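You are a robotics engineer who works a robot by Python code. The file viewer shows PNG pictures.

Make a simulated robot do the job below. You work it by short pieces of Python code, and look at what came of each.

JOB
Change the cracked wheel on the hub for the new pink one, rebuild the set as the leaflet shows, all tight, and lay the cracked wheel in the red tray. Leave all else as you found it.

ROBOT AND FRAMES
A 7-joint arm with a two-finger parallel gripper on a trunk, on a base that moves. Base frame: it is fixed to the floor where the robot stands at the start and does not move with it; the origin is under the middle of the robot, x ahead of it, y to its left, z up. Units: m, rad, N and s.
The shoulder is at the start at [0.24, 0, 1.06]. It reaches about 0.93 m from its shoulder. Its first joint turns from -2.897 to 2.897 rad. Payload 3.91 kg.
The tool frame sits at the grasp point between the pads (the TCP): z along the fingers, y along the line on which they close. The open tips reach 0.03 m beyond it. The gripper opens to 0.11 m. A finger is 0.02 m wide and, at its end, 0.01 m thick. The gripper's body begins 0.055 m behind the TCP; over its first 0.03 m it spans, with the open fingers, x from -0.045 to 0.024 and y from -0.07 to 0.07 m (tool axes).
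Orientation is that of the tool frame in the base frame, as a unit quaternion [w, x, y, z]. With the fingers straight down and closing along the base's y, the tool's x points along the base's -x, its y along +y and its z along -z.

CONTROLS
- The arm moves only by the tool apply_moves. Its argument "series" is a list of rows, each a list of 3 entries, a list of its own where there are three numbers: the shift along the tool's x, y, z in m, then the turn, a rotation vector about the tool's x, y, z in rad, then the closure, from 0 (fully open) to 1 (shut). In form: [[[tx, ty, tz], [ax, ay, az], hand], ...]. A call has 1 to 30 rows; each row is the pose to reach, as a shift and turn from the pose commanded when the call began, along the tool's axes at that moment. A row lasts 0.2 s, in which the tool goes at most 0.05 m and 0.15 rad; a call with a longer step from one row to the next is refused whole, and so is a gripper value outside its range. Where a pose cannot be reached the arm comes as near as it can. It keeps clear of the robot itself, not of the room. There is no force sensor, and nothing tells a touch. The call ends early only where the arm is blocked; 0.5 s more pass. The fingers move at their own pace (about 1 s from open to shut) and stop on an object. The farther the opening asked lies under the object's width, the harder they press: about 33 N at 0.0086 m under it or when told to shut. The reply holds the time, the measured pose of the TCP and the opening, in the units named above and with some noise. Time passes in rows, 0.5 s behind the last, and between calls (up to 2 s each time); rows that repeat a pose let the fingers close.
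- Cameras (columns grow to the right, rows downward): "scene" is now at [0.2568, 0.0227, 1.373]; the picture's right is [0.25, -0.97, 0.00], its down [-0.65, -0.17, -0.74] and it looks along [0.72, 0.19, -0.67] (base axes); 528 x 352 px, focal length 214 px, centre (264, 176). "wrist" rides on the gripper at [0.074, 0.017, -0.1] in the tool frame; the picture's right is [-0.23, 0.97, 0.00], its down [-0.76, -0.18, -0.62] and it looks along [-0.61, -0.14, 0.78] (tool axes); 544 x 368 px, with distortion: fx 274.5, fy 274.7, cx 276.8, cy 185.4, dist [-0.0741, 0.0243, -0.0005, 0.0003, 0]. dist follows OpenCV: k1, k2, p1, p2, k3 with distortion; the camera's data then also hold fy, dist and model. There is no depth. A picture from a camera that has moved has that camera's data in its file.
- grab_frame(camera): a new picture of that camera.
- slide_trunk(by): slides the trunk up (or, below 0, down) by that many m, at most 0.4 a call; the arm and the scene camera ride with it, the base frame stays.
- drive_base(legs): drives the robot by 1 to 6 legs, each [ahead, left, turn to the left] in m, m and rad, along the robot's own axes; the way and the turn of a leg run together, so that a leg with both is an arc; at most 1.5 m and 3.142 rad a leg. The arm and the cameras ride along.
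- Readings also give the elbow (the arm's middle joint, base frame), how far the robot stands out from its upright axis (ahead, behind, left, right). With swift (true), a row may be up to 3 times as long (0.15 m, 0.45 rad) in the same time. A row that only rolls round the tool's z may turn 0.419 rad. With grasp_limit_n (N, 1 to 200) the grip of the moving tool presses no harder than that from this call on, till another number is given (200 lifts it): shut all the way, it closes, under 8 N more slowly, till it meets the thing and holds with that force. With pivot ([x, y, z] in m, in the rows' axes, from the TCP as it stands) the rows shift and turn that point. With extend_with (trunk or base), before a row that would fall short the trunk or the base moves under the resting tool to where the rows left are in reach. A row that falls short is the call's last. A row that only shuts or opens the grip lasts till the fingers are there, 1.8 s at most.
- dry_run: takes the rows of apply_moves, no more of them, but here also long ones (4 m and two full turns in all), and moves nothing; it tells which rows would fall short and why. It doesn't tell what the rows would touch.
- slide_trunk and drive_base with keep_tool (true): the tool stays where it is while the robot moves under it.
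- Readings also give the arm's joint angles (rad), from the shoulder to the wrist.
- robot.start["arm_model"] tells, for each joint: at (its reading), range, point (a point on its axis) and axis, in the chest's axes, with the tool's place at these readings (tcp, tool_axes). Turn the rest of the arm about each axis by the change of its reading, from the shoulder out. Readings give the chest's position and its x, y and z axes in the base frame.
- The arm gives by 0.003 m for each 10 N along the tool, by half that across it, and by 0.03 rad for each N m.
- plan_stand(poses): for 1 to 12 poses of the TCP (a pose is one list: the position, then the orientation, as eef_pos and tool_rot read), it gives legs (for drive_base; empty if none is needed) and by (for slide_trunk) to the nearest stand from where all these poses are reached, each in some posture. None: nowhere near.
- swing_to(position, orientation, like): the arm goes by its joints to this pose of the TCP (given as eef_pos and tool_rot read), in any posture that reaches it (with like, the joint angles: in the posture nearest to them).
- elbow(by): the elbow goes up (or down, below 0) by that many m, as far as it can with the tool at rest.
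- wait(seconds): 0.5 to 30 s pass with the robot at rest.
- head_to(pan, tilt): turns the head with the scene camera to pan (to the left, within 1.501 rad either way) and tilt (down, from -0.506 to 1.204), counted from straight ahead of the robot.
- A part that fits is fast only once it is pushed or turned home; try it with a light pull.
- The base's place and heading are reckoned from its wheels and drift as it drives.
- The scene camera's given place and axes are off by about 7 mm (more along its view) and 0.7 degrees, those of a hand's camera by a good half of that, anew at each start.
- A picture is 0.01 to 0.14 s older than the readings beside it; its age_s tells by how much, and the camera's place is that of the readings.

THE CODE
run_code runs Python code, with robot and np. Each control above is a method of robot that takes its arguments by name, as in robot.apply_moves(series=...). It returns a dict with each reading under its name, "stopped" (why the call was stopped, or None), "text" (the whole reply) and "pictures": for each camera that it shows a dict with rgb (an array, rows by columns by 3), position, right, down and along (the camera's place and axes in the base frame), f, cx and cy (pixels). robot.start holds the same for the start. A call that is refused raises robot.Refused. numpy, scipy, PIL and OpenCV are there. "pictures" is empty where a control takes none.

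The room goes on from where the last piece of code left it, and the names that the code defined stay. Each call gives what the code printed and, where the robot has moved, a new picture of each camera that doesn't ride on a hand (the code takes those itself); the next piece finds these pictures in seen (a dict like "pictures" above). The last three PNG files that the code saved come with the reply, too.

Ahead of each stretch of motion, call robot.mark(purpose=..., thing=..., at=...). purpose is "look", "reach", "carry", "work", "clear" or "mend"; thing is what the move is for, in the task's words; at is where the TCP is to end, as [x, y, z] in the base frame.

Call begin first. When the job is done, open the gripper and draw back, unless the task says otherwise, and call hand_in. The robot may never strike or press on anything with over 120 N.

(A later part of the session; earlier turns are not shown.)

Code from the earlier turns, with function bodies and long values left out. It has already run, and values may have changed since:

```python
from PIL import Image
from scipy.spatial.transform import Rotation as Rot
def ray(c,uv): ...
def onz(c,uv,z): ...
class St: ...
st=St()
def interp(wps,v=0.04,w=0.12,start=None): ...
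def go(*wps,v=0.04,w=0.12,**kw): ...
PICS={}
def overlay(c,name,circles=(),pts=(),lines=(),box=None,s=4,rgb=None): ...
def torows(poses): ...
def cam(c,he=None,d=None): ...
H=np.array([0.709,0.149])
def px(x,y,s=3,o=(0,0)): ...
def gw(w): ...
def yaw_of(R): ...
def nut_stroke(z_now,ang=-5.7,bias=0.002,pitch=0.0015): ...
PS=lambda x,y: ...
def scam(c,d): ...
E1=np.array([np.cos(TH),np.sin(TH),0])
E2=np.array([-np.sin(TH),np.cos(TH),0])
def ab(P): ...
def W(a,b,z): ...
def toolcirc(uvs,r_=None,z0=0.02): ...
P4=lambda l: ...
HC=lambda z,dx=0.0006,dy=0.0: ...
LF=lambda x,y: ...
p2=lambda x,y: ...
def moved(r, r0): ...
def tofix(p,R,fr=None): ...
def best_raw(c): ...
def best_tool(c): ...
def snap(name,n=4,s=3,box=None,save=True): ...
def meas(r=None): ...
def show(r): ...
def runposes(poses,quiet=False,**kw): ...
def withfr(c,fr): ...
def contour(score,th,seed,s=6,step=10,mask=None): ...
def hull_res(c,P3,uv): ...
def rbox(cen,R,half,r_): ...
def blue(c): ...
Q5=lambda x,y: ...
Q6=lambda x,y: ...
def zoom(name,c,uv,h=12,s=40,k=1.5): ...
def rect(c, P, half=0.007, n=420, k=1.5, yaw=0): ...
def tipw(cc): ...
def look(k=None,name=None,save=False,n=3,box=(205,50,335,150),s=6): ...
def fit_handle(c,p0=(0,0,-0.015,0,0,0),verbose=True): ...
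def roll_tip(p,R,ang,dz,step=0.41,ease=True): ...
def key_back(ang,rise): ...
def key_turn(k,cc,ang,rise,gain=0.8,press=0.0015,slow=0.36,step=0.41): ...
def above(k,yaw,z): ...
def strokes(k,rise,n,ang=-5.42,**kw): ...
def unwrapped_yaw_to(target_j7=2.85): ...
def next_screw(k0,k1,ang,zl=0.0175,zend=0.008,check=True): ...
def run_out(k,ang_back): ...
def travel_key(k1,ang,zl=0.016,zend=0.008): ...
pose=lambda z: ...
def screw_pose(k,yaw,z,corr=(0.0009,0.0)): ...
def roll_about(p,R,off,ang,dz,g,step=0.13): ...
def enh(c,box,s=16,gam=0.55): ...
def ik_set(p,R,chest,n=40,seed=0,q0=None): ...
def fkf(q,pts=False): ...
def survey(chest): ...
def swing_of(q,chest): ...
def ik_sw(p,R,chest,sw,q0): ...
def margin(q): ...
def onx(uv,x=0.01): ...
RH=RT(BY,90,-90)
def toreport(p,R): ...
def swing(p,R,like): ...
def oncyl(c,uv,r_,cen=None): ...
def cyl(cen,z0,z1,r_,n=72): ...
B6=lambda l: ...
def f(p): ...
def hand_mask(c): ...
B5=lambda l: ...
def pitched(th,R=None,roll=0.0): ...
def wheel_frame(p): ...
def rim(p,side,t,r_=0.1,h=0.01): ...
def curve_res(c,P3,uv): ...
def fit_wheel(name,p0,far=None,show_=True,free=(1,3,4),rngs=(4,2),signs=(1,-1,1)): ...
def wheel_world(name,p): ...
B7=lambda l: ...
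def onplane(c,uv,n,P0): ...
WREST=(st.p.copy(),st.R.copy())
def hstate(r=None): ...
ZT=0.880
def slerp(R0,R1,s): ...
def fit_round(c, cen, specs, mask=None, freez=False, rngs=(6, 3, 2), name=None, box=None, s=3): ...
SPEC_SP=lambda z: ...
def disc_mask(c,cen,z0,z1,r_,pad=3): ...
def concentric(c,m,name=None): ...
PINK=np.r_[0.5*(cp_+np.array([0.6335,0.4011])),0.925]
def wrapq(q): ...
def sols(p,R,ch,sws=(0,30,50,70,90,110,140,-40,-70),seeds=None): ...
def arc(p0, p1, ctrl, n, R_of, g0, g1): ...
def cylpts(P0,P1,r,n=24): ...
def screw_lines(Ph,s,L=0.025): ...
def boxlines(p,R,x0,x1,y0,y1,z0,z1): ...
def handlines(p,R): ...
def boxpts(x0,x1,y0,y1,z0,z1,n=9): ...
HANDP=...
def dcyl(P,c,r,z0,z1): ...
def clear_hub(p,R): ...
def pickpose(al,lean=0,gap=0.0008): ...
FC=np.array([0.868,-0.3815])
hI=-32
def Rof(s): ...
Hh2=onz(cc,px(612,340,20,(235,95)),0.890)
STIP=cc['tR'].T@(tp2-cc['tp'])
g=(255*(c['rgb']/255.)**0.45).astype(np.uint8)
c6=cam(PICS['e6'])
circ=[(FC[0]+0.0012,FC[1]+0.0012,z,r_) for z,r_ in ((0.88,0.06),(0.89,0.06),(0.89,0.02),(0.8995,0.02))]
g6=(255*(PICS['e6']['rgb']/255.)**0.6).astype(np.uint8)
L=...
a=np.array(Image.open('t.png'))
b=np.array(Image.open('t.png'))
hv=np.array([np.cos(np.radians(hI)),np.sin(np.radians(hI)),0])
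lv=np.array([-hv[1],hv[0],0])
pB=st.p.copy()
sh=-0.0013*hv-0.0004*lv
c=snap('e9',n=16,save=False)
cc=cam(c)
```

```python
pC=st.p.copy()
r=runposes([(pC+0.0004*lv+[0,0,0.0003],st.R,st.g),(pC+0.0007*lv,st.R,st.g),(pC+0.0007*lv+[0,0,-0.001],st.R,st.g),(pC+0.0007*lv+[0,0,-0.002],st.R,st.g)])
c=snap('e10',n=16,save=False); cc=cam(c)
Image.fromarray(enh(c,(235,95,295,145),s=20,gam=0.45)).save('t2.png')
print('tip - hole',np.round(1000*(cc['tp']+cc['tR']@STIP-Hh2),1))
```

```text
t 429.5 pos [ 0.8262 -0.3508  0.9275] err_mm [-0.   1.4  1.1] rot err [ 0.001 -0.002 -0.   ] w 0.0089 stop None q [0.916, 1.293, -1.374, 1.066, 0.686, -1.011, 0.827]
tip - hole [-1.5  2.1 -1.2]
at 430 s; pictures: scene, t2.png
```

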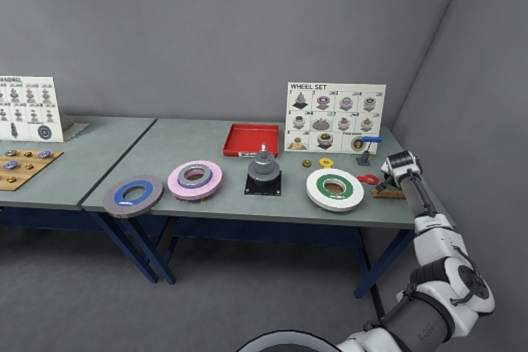

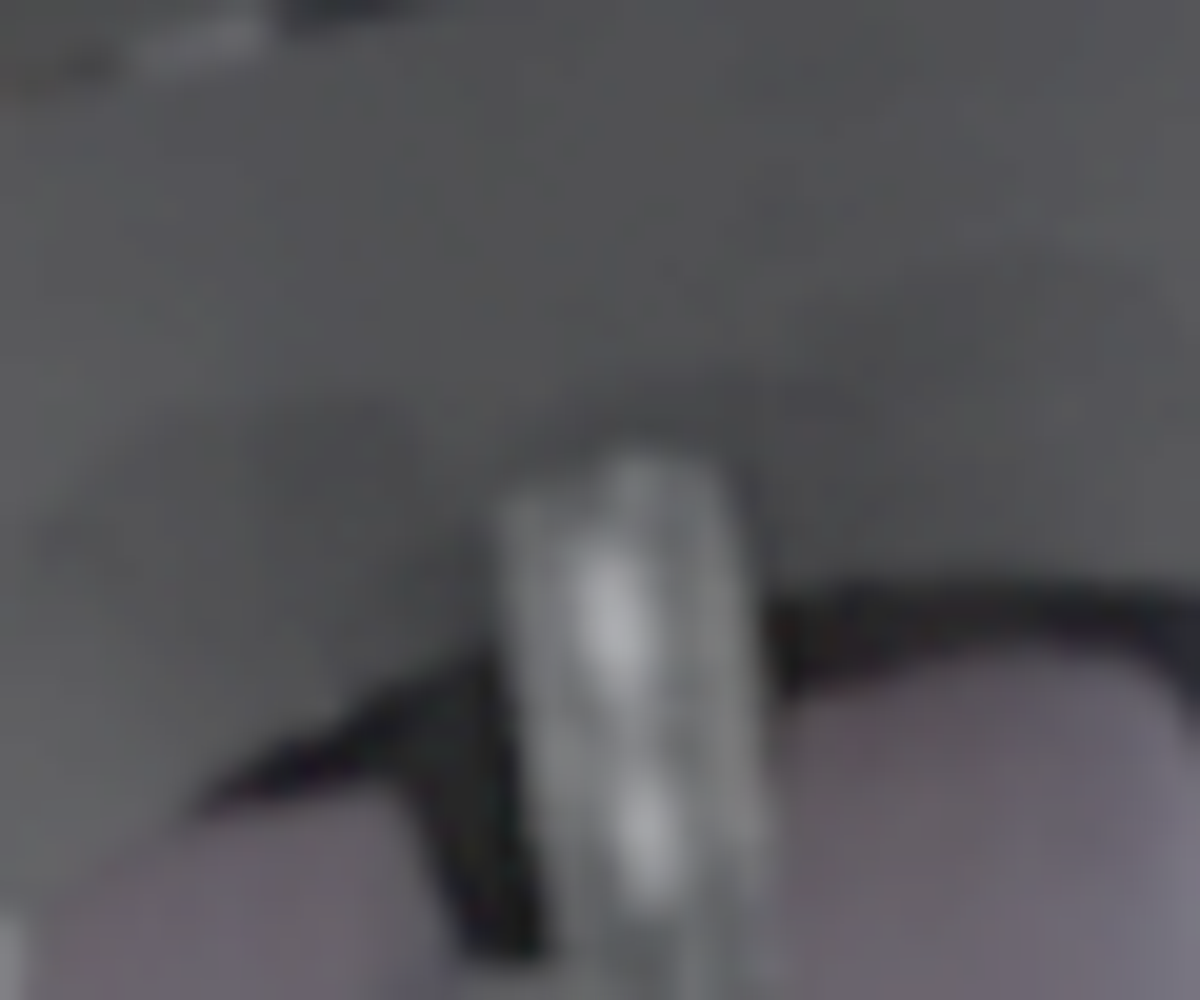

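```python
pD=st.p+[0,0,-0.0055]
r=go((pD,None,None,0.002))
c=snap('e11',n=6,save=False); a=enh(c,(205,85,335,185),s=6,gam=0.5)
err=meas()[0]-st.p
if err[2]<0.0025:
    r=runposes([(pD,st.R,gw(0.011)),(pD,st.R,gw(0.018))])
c=snap('e12',n=6,save=False); b=enh(c,(205,85,335,185),s=6,gam=0.5)
Image.fromarray(np.hstack([a,b])).save('t2.png')
```

```text
t 430.4 pos [ 0.8288 -0.3518  0.9229] err_mm [2.6 0.4 2. ] rot err [ 0.001 -0.002 -0.   ] w 0.0089 stop None q [0.911, 1.286, -1.374, 1.056, 0.679, -1.0, 0.827]
t 431.2 pos [ 0.8283 -0.3518  0.923 ] err_mm [2.1 0.4 2.1] rot err [ 0.001 -0.002 -0.   ] w 0.0178 stop None q [0.913, 1.285, -1.374, 1.058, 0.679, -1.002, 0.827]
at 431 s; pictures: scene, t2.png
```

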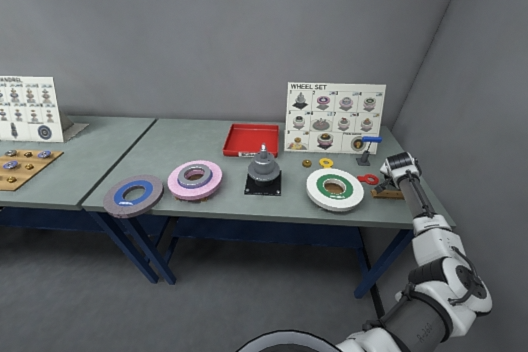

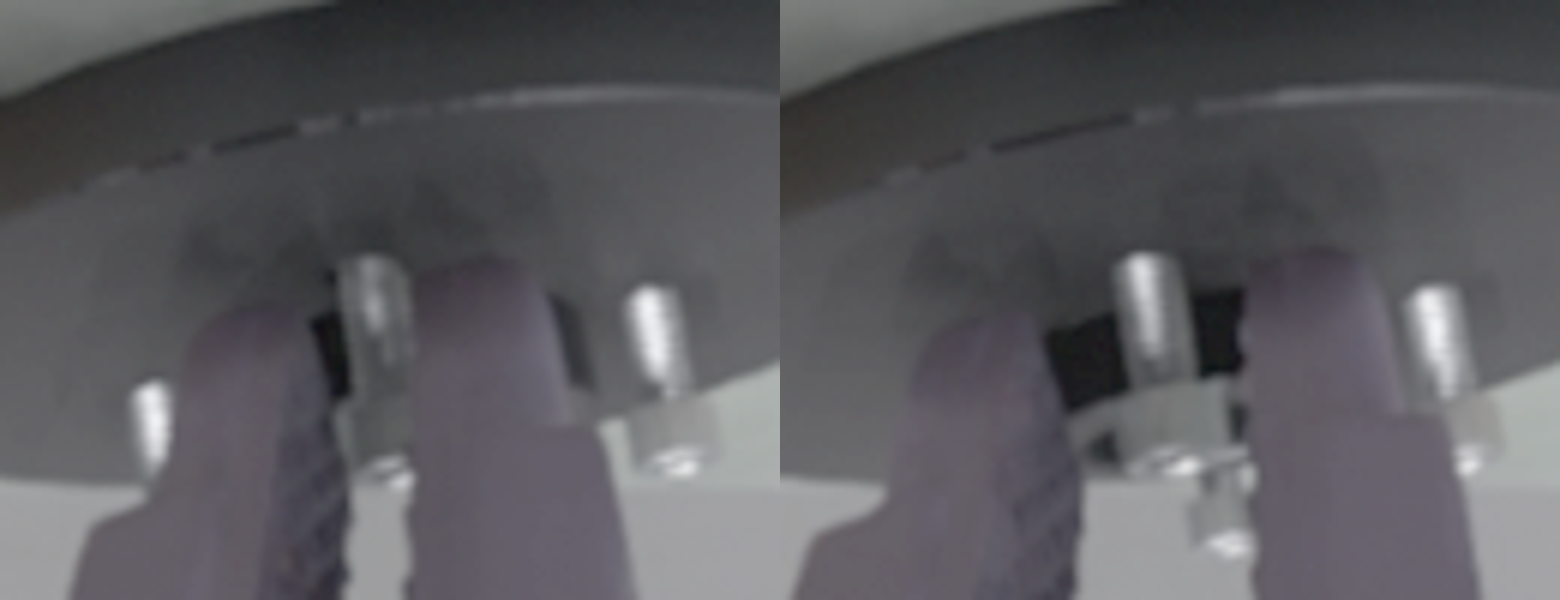

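```python
print(np.round(RH,3),WREST,PINK)
for k in ['h1','h2','h3','h4','h5','h6','h7','h8','c1','c2','c3','c4','c5','c6','c7','c8']:
    c=PICS[k]; print(k,np.round(ab(c['cmd'][0]),4),np.round(Rot.from_matrix(c['cmd'][1]@RH.T).as_rotvec(),3),np.round(c['q'],2),np.round(c['chest'],3),c['w'])
```

```text
[[ 0.18  -0.     0.984]
 [-0.984  0.     0.18 ]
 [-0.    -1.    -0.   ]] (array([ 0.6242, -0.1307,  0.9122]), array([[ 0.1797,  0.002 ,  0.9837],
       [-0.9837,  0.0004,  0.1797],
       [-0.    , -1.    ,  0.002 ]])) [0.6338 0.4005 0.925 ]
h1 [-0.16   0.     0.998] [0. 0. 0.] [ 0.76  1.56 -2.07  2.45 -0.4  -1.58  0.3 ] [ 0.002 -0.032  1.138] 0.0268
h2 [-0.112  -0.      1.0021] [0. 0. 0.] [ 0.74  1.58 -2.01  2.33 -0.34 -1.47  0.32] [ 0.002 -0.03   1.136] 0.0234
h3 [-0.0915  0.      1.002 ] [0. 0. 0.] [ 0.72  1.57 -1.99  2.27 -0.32 -1.42  0.32] [ 0.002 -0.03   1.136] 0.0201
h4 [-0.0915  0.      1.008 ] [ 0.008 -0.041  0.   ] [ 0.72  1.57 -1.98  2.27 -0.33 -1.43  0.32] [ 0.004 -0.03   1.139] 0.0201
h5 [-0.0915  0.      1.036 ] [ 0.008 -0.041  0.   ] [ 0.73  1.59 -1.95  2.29 -0.33 -1.43  0.3 ] [ 0.003 -0.031  1.147] 0.0201
h6 [-0.1312 -0.2605  0.935 ] [ 0.    -0.002  0.   ] [ 1.49  1.37 -2.09  2.12 -0.91 -0.65  0.54] [ 0.002 -0.03   1.152] 0.0201
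h7 [-0.136  -0.2605  0.9122] [ 0.    -0.002  0.   ] [ 1.51  1.32 -2.12  2.09 -1.   -0.64  0.56] [ 0.002 -0.03   1.152] 0.0198
h8 [-0.136  -0.2605  0.9122] [ 0.    -0.002  0.   ] [ 1.51  1.31 -2.12  2.08 -1.   -0.64  0.57] [ 0.002 -0.031  1.153] 0.0259
c1 [-0.135  -0.      0.9655] [0. 0. 0.] [ 0.95  1.1  -2.01  2.32 -0.62 -1.29 -0.04] [ 0.002 -0.031  1.153] 0.0339
c2 [-0.0905 -0.      0.9651] [0. 0. 0.] [ 0.88  1.11 -1.92  2.2  -0.57 -1.22 -0.01] [ 0.002 -0.031  1.153] 0.02
c3 [-0.0905 -0.      0.9721] [ 0.009 -0.047 -0.   ] [ 0.88  1.11 -1.92  2.2  -0.58 -1.22 -0.02] [ 0.003 -0.03   1.151] 0.0202
c4 [-0.0905 -0.      0.9831] [ 0.008 -0.041  0.   ] [ 0.88  1.12 -1.9   2.22 -0.54 -1.22 -0.04] [ 0.003 -0.03   1.152] 0.0202
c5 [-0.0905 -0.      1.0331] [ 0.008 -0.041  0.   ] [ 0.86  1.18 -1.79  2.28 -0.44 -1.26 -0.09] [ 0.003 -0.03   1.151] 0.0202
c6 [-0.198  0.472  0.925] [ 0.002 -0.012  0.   ] [-0.68  1.09 -1.54  1.24 -0.46 -1.75  0.12] [ 0.003 -0.03   1.151] 0.0202
c7 [-0.198   0.472   0.8912] [ 0.001 -0.003  0.   ] [-0.71  1.04 -1.54  1.16 -0.48 -1.72  0.18] [ 0.003 -0.03   1.151] 0.0202
c8 [-0.198   0.472   0.8892] [ 0.    -0.001  0.   ] [-0.71  1.04 -1.54  1.15 -0.48 -1.72  0.18] [ 0.002 -0.032  1.152] 0.0359
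at 431 s; pictures: none, as the robot has not moved
```

```python
PK=ab(PINK); print(PK)
p1=st.p-0.035*st.R[:,2]
prePK=W(PK[0]-0.148,PK[1],0.9165)
R0=st.R.copy()
n=24
ps=interp([(p1,R0,st.g,0.018)])
ps+=arc(p1,prePK,[p1-0.12*R0[:,2],W(-0.07,-0.05,1.10),W(-0.21,0.27,1.08)],n,lambda s:slerp(R0,RH,min(1,s*1.1)),st.g,gw(0.031))
def clear_all(p,R,g):
    w=(1-g)*0.055
    P=p+np.vstack([HANDP,boxpts(-0.01,0.01,-w-0.012,w+0.012,-0.055,0.03,5)])@R.T
    A=np.array([(P[:,:2]-H)@E1[:2],(P[:,:2]-H)@E2[:2],P[:,2]]).T
    dx=-0.159-A[:,0]; dz=A[:,2]-ZT; tb=np.where((dx>0)&(dz>0),np.hypot(dx,dz),np.maximum(dx,dz)).min()
    return np.round(1000*np.array([dcyl(P,H,0.06,0.88,0.9555),dcyl(P,H,0.038,0.95,1.009),dcyl(P,H,0.012,1,1.064),dcyl(P,W(-0.045,-0.2605,0),0.1,0.88,0.924),dcyl(P,PINK,0.1,0.904,0.925),dcyl(P,[0.5208,0.596],0.1,0.88,0.9),tb]))
print(np.min([clear_all(*x) for x in ps[2:]],0))
print([np.round(ab(p),2).tolist() for p,R,g in ps[::2]], max(np.linalg.norm(ps[i][0]-ps[i+1][0]) for i in range(len(ps)-1)))
print(robot.dry_run(series=torows(ps))['text'])
```

```text
[-0.0311  0.2604  0.925 ]
[ 79.  54.  71.  29.  18. 107.   9.]
[[0.01, -0.51, 0.93], [-0.01, -0.47, 0.97], [-0.03, -0.41, 1.0], [-0.05, -0.34, 1.02], [-0.06, -0.27, 1.03], [-0.08, -0.2, 1.05], [-0.09, -0.13, 1.05], [-0.11, -0.06, 1.06], [-0.12, 0.01, 1.06], [-0.14, 0.08, 1.05], [-0.16, 0.15, 1.03], [-0.18, 0.21, 1.01], [-0.18, 0.26, 0.95]] 0.03629422471119156
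every row is in reach
at 431 s; pictures: scene
```

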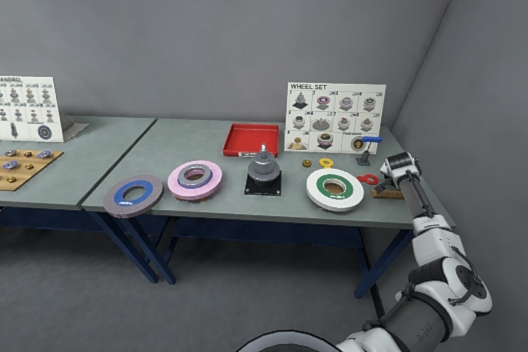

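```python
ps=ps[:-1]+[(prePK+[0,0,0.010],RH,gw(0.031)),(prePK,RH,gw(0.031))]
robot.mark(purpose='reach',thing='new pink wheel',at=W(PK[0]-0.094,PK[1],0.9145).tolist())
r=runposes(ps)
c=snap('i1',n=6,s=2); cc=cam(c)
overlay(cc,'t.png',circles=[(PINK[0],PINK[1],0.9245,0.1),(PINK[0],PINK[1],0.9045,0.1),(PINK[0],PINK[1],0.9405,0.06)],box=(150,0,420,260),s=4)
```

```text
t 437.4 pos [0.4882 0.3737 0.9168] err_mm [-0.  -0.2  0.3] rot err [0.002 0.    0.002] w 0.0308 stop None q [-0.293, 1.6, -2.269, 1.904, 0.099, -1.969, 0.733]
at 437 s; pictures: scene, i1.png, t.png
```

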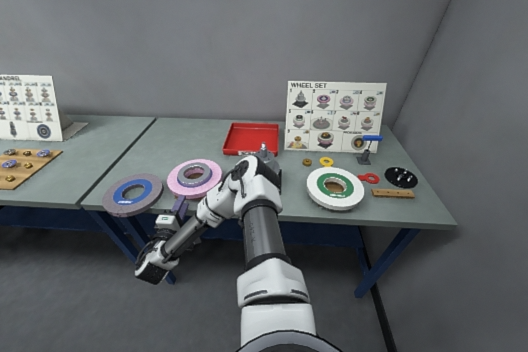

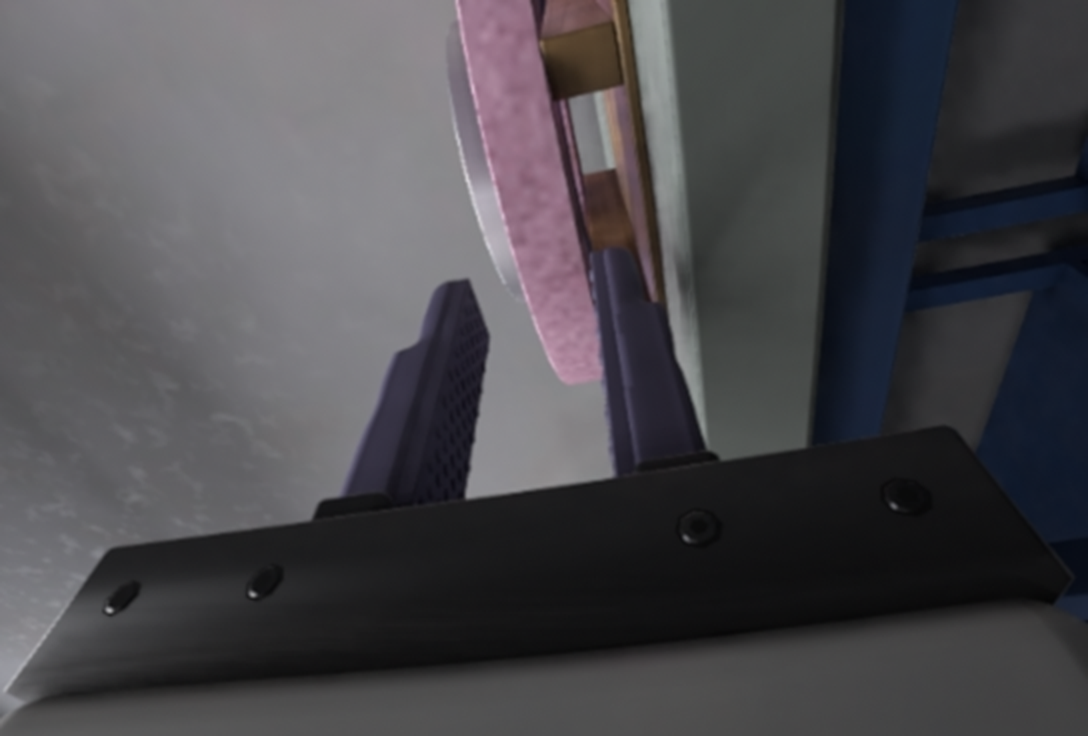

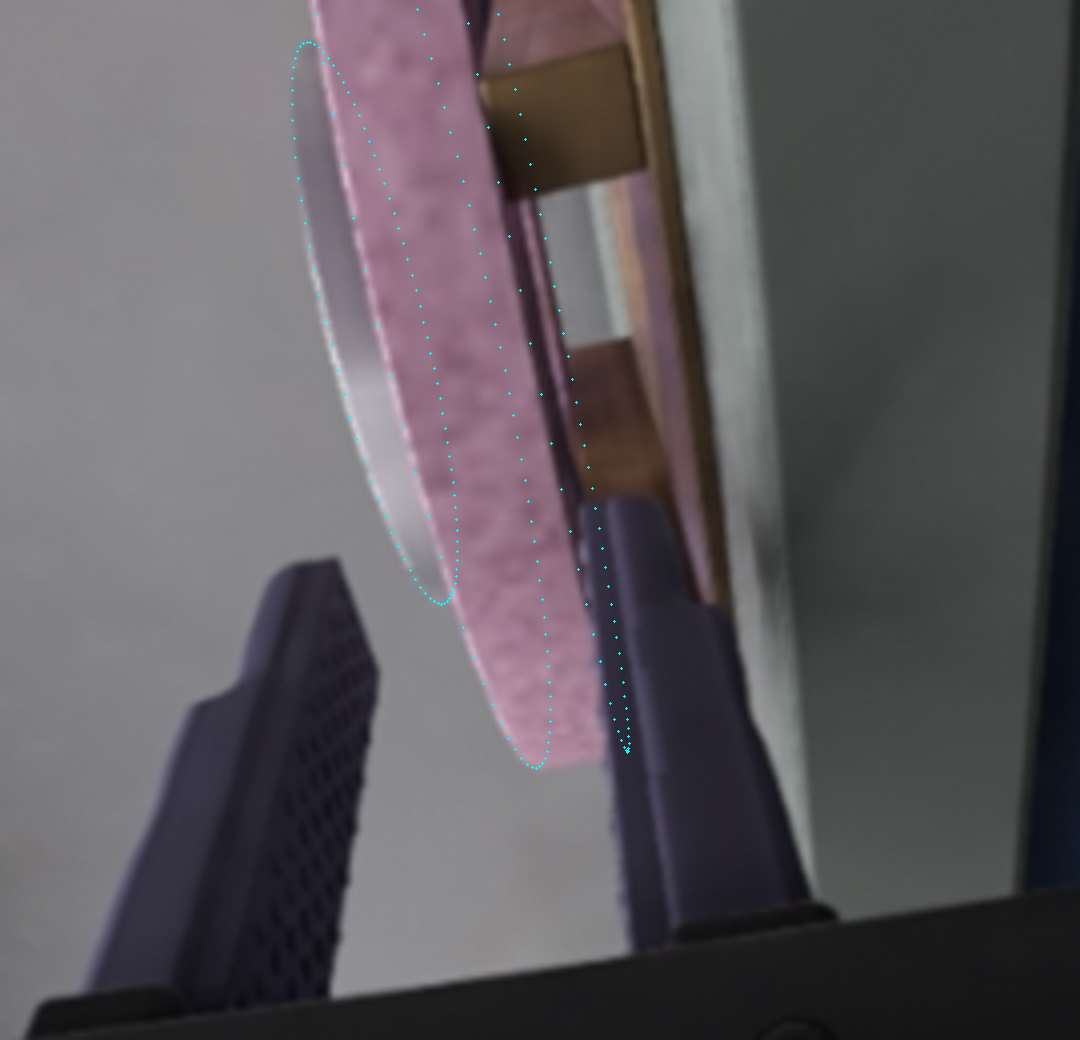

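```python
Pb=onz(cc,px(700,300,4,(150,0)),0.880); print('plate near edge',ab(Pb)); print('top',ab(onplane(cc,px(680,300,4,(150,0)),E1,Pb)))
for uv in [(645,168),(632,340)]: print('rail foot',ab(onz(cc,px(*uv,4,(150,0)),0.884)))
pPK=W(PK[0]-0.094,PK[1],0.9146)
r=go((W(PK[0]-0.125,PK[1],0.915),RH,gw(0.029),0.016),(pPK,RH,gw(0.027),0.016))
c=snap('i2',n=6,s=2); cc=cam(c)
overlay(cc,'t.png',circles=[(PINK[0],PINK[1],0.9245,0.1),(PINK[0],PINK[1],0.9045,0.1),(PINK[0],PINK[1],0.9405,0.06)],box=(150,0,420,260),s=4)
```

```text
plate near edge [-0.117   0.2396  0.88  ]
top [-0.117   0.2389  0.8828]
rail foot [-0.1019  0.2235  0.884 ]
rail foot [0.0675 0.3058 0.884 ]
t 438.8 pos [0.5411 0.3831 0.9145] err_mm [-0.2 -0.5 -0.1] rot err [ 0.004 -0.002 -0.002] w 0.027 stop None q [-0.267, 1.587, -2.279, 1.765, 0.066, -1.822, 0.726]
at 439 s; pictures: scene, i2.png, t.png
```

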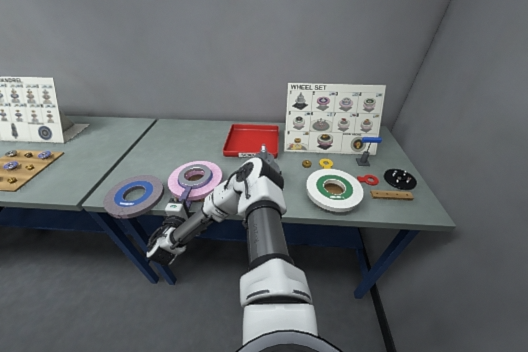

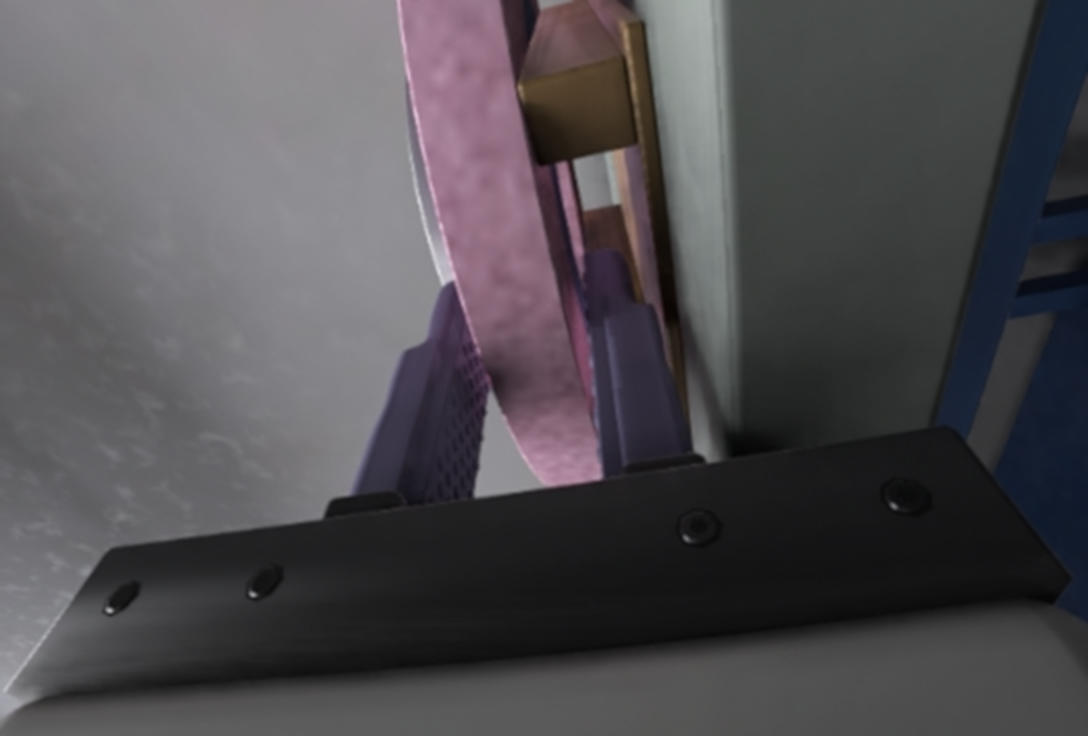

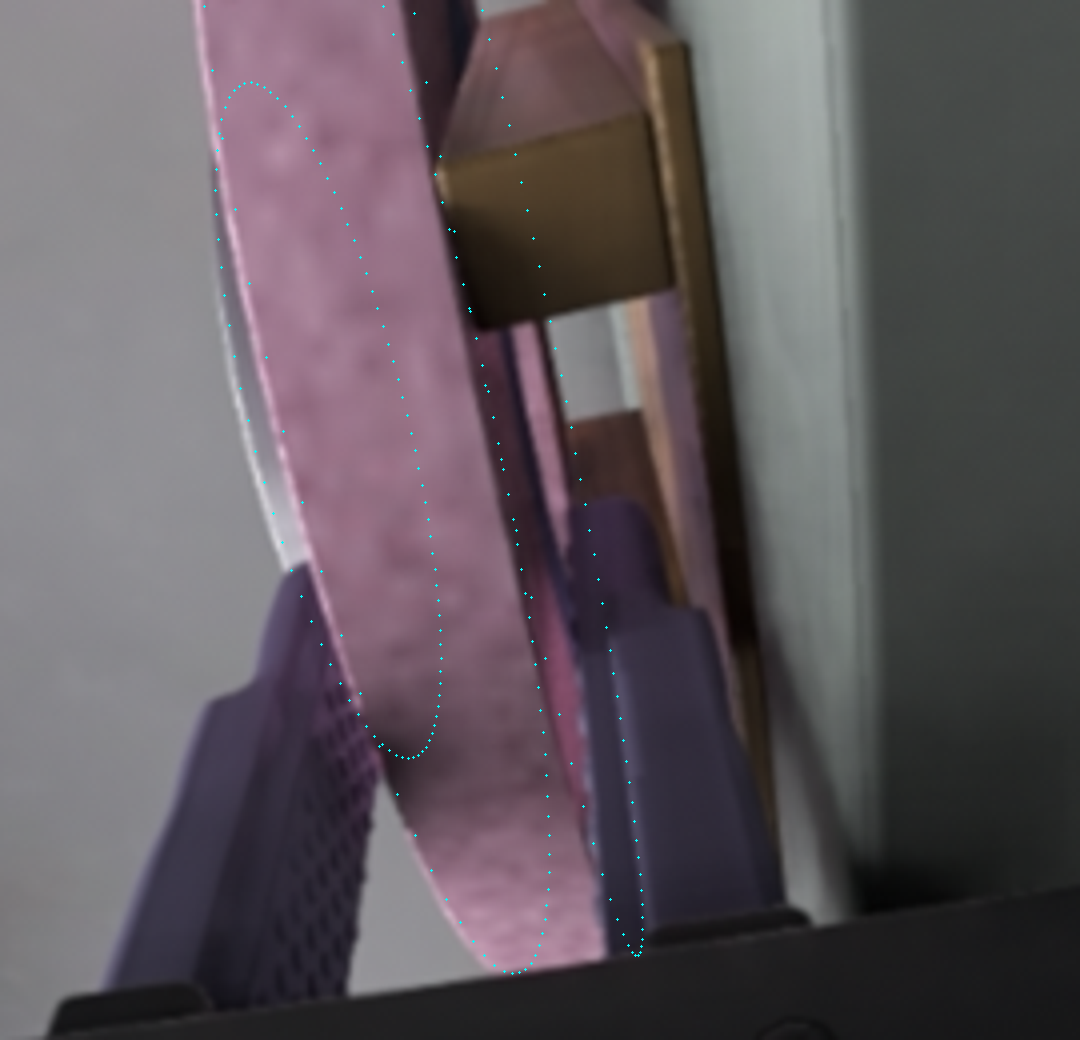

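```python
pPK=W(PK[0]-0.092,PK[1],0.9149)
r=runposes([(pPK,RH,gw(0.023)),(pPK,RH,1.0)])
c=snap('i3',n=6,save=False); cc=cam(c)
pw0=np.r_[cc['tR'].T@(np.r_[PINK[:2],0.9148]-cc['tp']),0,0]; print(pw0)
pw3=fit_wheel('i3',pw0,far=(128,160)); wheel_world('i3',pw3)
robot.mark(purpose='carry',thing='new pink wheel with the spacer',at=W(-0.092,0,0.9655).tolist())
r=runposes([(pPK+[0,0,0.003],pitched(0.022),1.0),(pPK+[0,0,0.007],pitched(0.04),1.0),(pPK+[0,0,0.015],pitched(0.04),1.0),(pPK+[0,0,0.028],pitched(0.03),1.0)])
c=snap('i4',n=6,save=False)
pw4=fit_wheel('i4',pw3,far=(128,160)); wheel_world('i4',pw4); print(hstate())
```

```text
t 440.0 pos [0.5437 0.3846 0.9139] err_mm [ 0.4  0.6 -1. ] rot err [-0. -0. -0.] w 0.0198 stop None q [-0.265, 1.587, -2.279, 1.763, 0.068, -1.817, 0.723]
[-0.0004 -0.0002  0.0916  0.      0.    ]
i3 wheel in tool [-0.0004 -0.001   0.0916 -0.0045  0.0007] [28, 30, 2] rms 0.29
i3 centre [-0.0311  0.2604  0.9157] droop (far side down) -0.0047 left side down -0.0003
t 441.4 pos [0.5455 0.3855 0.9419] err_mm [ 2.2  1.5 -1. ] rot err [0.002 0.014 0.002] w 0.0199 stop None q [-0.243, 1.63, -2.244, 1.81, 0.072, -1.831, 0.693]
i4 wheel in tool [-0.0004 -0.0002  0.0916  0.0035 -0.0002] [27, 30, 7] rms 0.17
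i4 centre [-0.0302  0.2618  0.9438] droop (far side down) -0.0126 left side down -0.003
(array([-0.1207,  0.2615,  0.9419]), np.float64(0.016475903915551315), np.float64(0.004518328218559076))
at 441 s; pictures: scene, i3o.png, i4o.png
```

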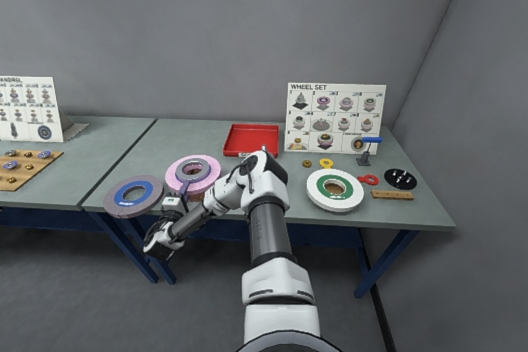

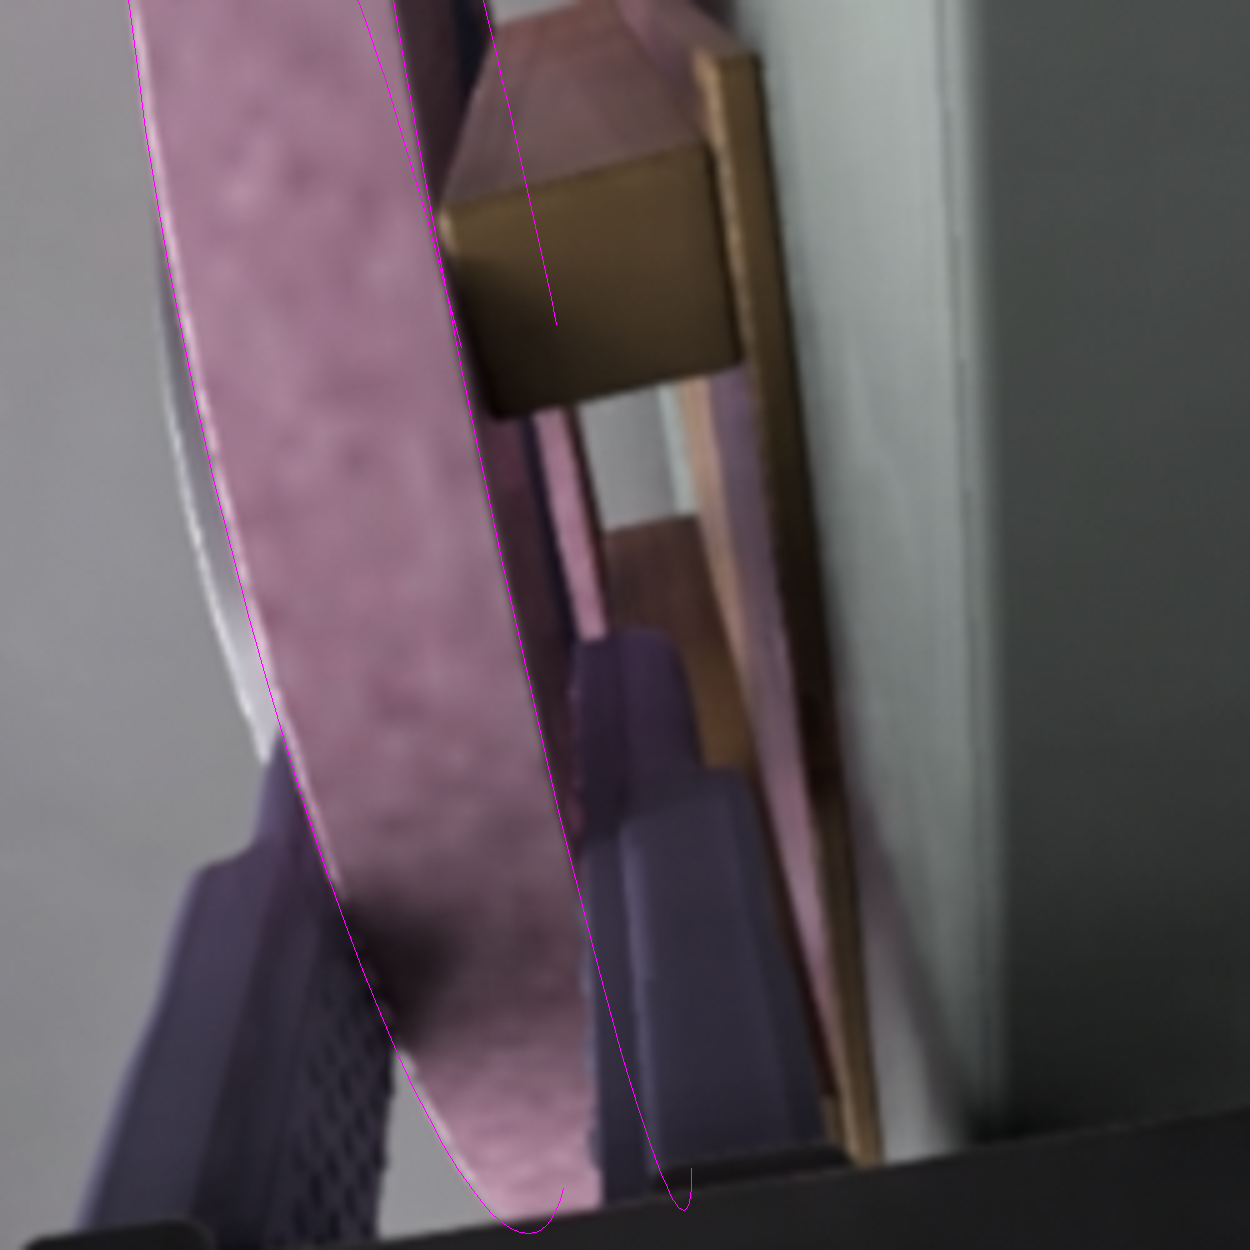

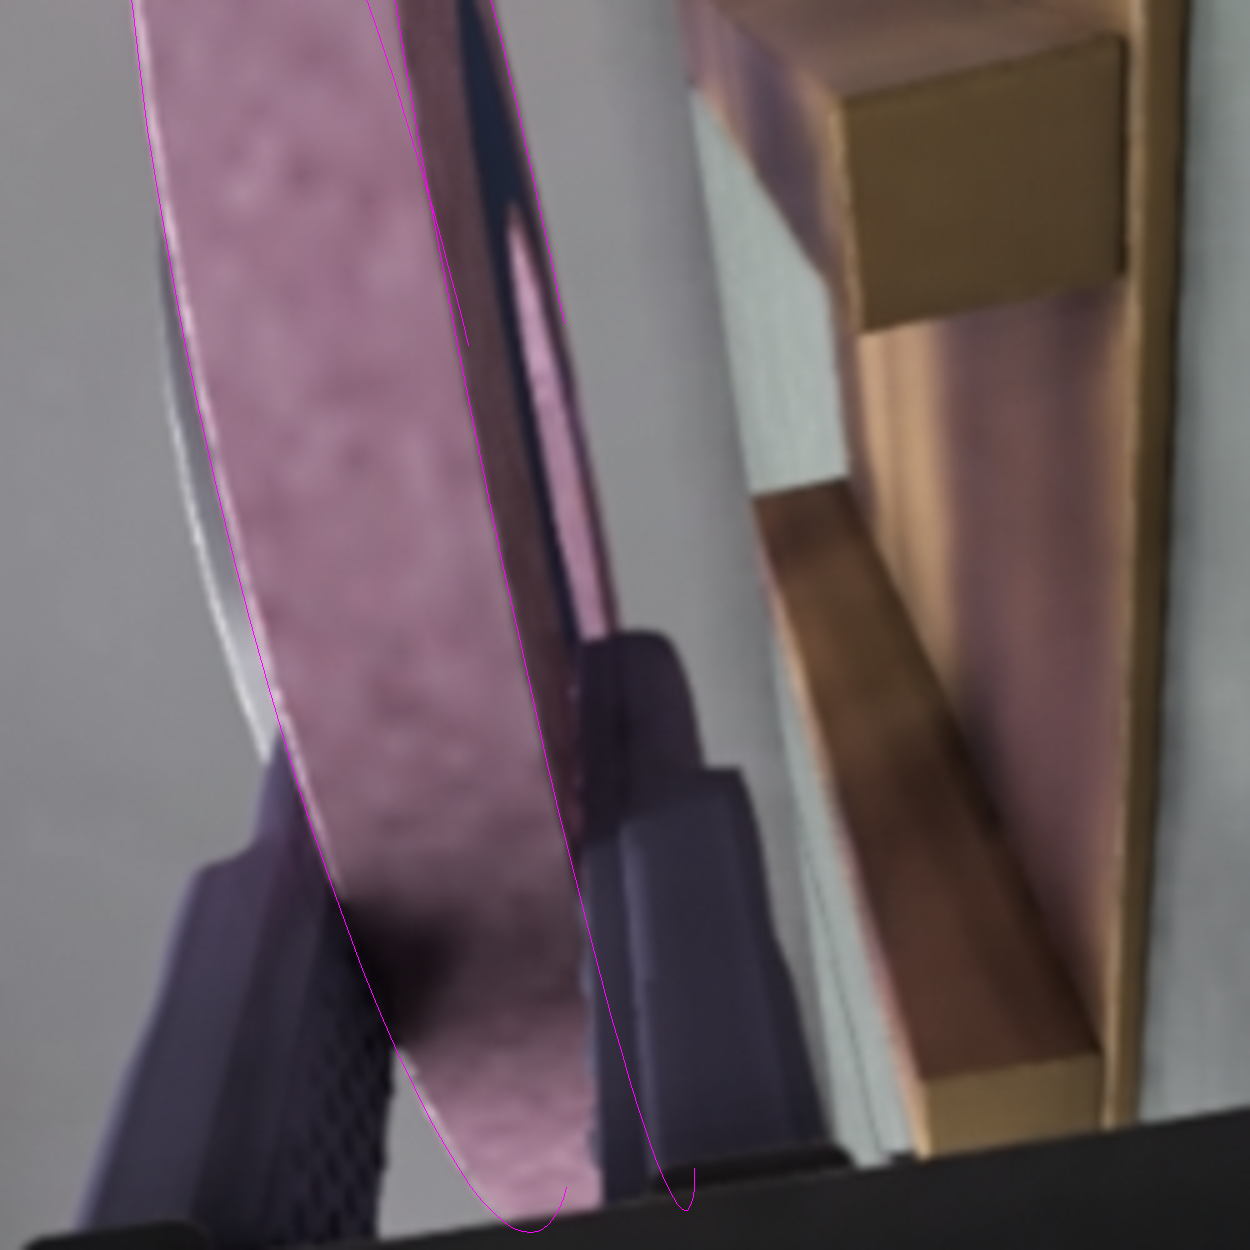

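```python
Rl=pitched(0.016)
top=W(-0.0918,0,1.093)
ps=arc(st.p,top,[st.p+[0,0,0.17],W(-0.10,0.16,1.11),W(-0.092,0.03,1.11)],14,lambda s:slerp(st.R,Rl,min(1,3*s)),1.0,1.0)
ps+=interp([(top-[0,0,0.012],Rl,1.0,0.012),(W(-0.0918,0,1.028),Rl,1.0,0.018)],start=ps[-1])
print([np.round(ab(p),3).tolist() for p,R,g in ps])
dr=robot.dry_run(series=torows(ps))['text']; print(dr)
if 'every row' in dr:
    r=runposes(ps)
    c=snap('i5',n=8,save=False); cc=cam(c)
    pw5=fit_wheel('i5',pw4,far=(128,160),show_=False); print(pw5); wheel_world('i5',pw5); print(hstate())
    overlay(cc,'t.png',circles=[(*H,1.006,0.038),(*H,1.009,0.035),(*H,0.9555,0.038),(*H,0.9555,0.06)],box=(220,0,460,250),s=5)
```

```text
[[-0.123, 0.259, 0.969], [-0.122, 0.256, 0.995], [-0.121, 0.249, 1.02], [-0.119, 0.238, 1.043], [-0.116, 0.222, 1.064], [-0.112, 0.202, 1.08], [-0.109, 0.179, 1.091], [-0.105, 0.154, 1.098], [-0.102, 0.128, 1.102], [-0.099, 0.103, 1.105], [-0.097, 0.077, 1.105], [-0.094, 0.051, 1.103], [-0.093, 0.025, 1.1], [-0.092, 0.0, 1.093], [-0.092, 0.0, 1.081], [-0.092, 0.0, 1.063], [-0.092, 0.0, 1.046], [-0.092, 0.0, 1.028]]
every row is in reach
t 446.2 pos [0.6211 0.1331 1.0296] err_mm [ 0.2 -0.4  1.6] rot err [ 0.003  0.001 -0.001] w 0.0199 stop None q [0.623, 1.773, -2.096, 2.276, -0.257, -1.494, 0.532]
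[-0.0004 -0.0001  0.0916  0.005   0.0004]
i5 centre [-0.0002 -0.      1.031 ] droop (far side down) -0.0104 left side down -0.0012
(array([-0.0916, -0.0004,  1.0296]), np.float64(0.015378314528736337), np.float64(0.003636054880454709))
at 446 s; pictures: scene, t.png
```

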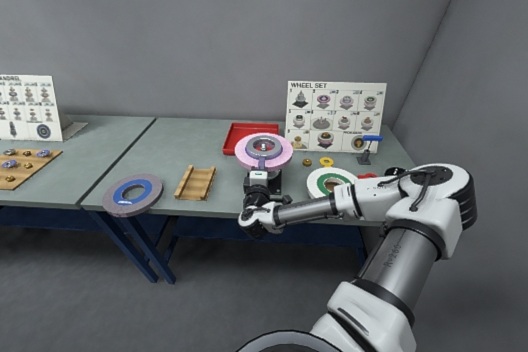

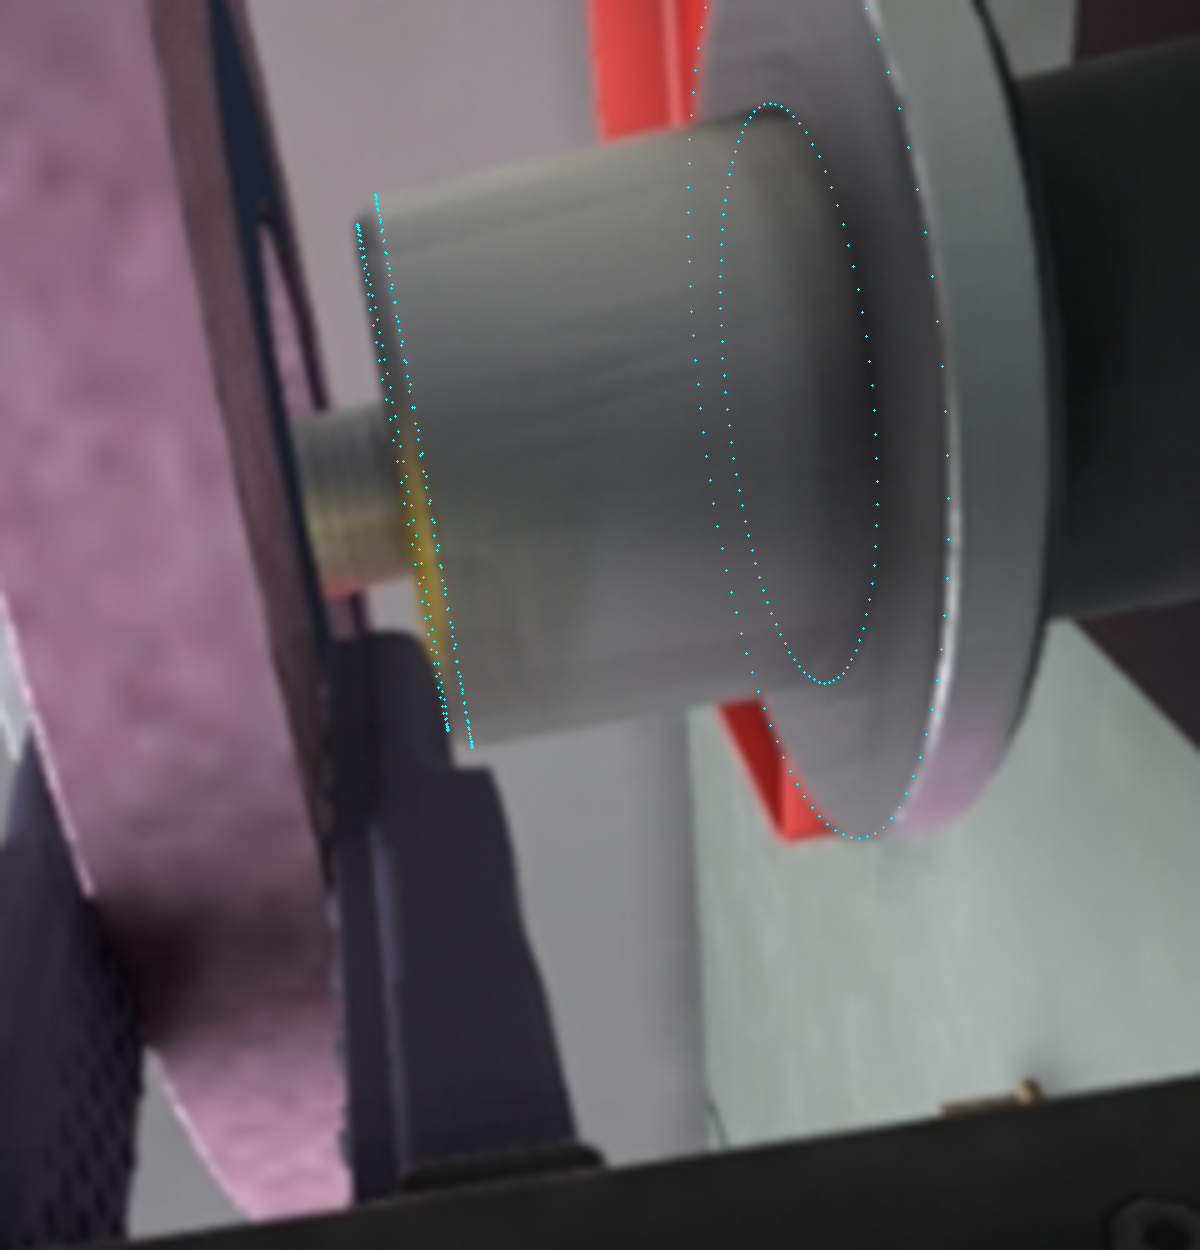

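```python
Rl=pitched(0.006,roll=-0.001)
r=go((W(-0.0917,0,1.021),Rl,1.0,0.007),(W(-0.0917,0,1.008),Rl,1.0,0.004))
print(hstate())
if meas()[0][2]-st.p[2]<0.003:
    r=go((W(-0.0917,0,0.988),Rl,1.0,0.005)); print(hstate())
c=snap('i6',n=8,save=False); cc=cam(c)
pw6=fit_wheel('i6',pw5,far=None,show_=True); wheel_world('i6',pw6)
```

```text
t 447.9 pos [0.6216 0.1343 1.0092] err_mm [0.6 0.8 1.2] rot err [-0.002  0.004 -0.   ] w 0.0199 stop None q [0.613, 1.737, -2.129, 2.255, -0.286, -1.494, 0.536]
(array([-0.0909,  0.0007,  1.0092]), np.float64(0.0018117862092273396), np.float64(-0.0021717437342393953))
t 449.1 pos [0.6205 0.1338 0.9874] err_mm [-0.5  0.3 -0.6] rot err [-0.002  0.004 -0.   ] w 0.0199 stop None q [0.592, 1.735, -2.162, 2.241, -0.302, -1.508, 0.562]
(array([-0.0921,  0.0004,  0.9874]), np.float64(0.0018117862092273396), np.float64(-0.0021717437342393953))
i6 wheel in tool [-0.0004  0.0005  0.0916  0.011  -0.002 ] [28, 30] rms 0.21
i6 centre [0.0003 0.0009 0.988 ] droop (far side down) 0.0084 left side down 0.0046
at 449 s; pictures: scene, i6o.png
```

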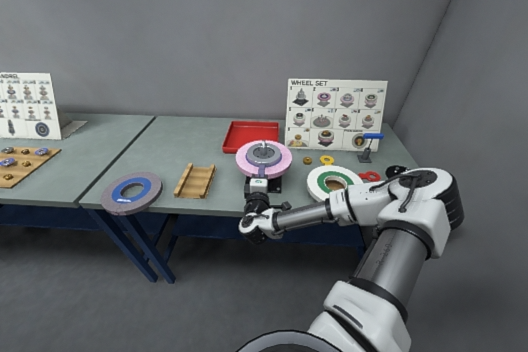

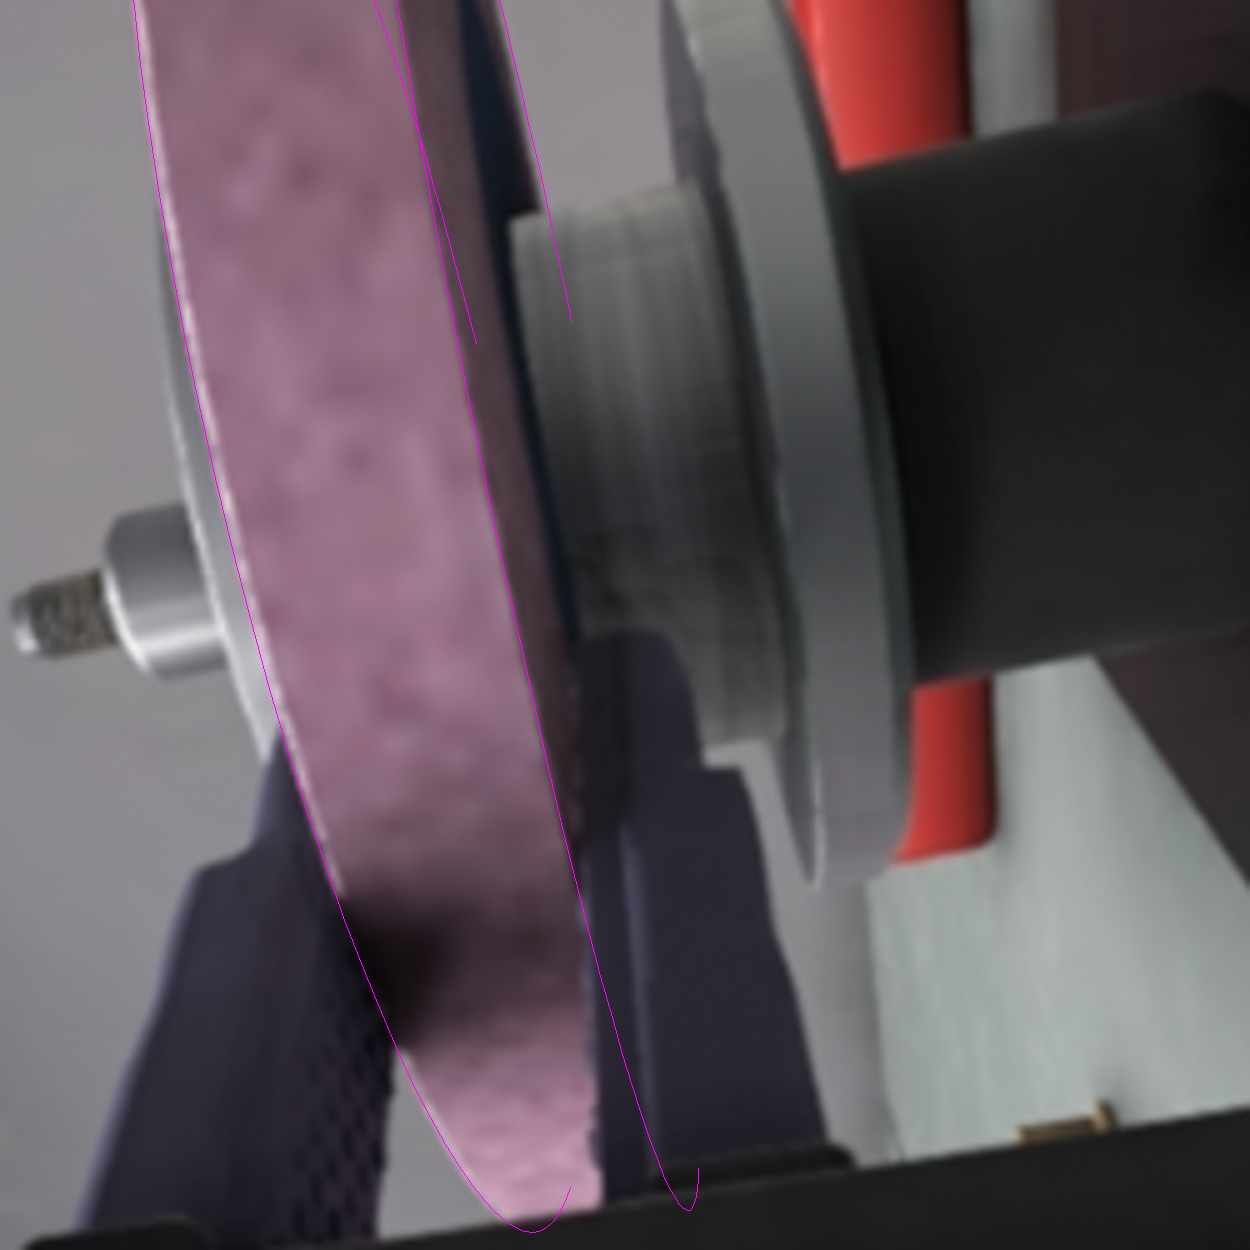

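```python
r=go((W(-0.0917,0,0.970),Rl,1.0,0.006),(W(-0.0917,0,0.9642),pitched(0.003),1.0,0.003)); print(hstate())
c=snap('i7',n=8,save=False); cc=cam(c)
pw7=fit_wheel('i7',pw5,far=None,show_=True); wheel_world('i7',pw7)
```

```text
t 450.4 pos [0.6212 0.1336 0.9652] err_mm [0.2 0.1 1. ] rot err [-0.002 -0.001  0.006] w 0.0199 stop None q [0.581, 1.688, -2.206, 2.21, -0.356, -1.511, 0.574]
(array([-0.0914,  0.0001,  0.9652]), np.float64(0.0037954570437807034), np.float64(-0.0023624171804890737))
i7 wheel in tool [-0.0004  0.0004  0.0916  0.0103 -0.001 ] [28, 30] rms 0.2
i7 centre [0.0002 0.0009 0.9651] droop (far side down) 0.0068 left side down 0.0035
at 450 s; pictures: scene, i7o.png
```

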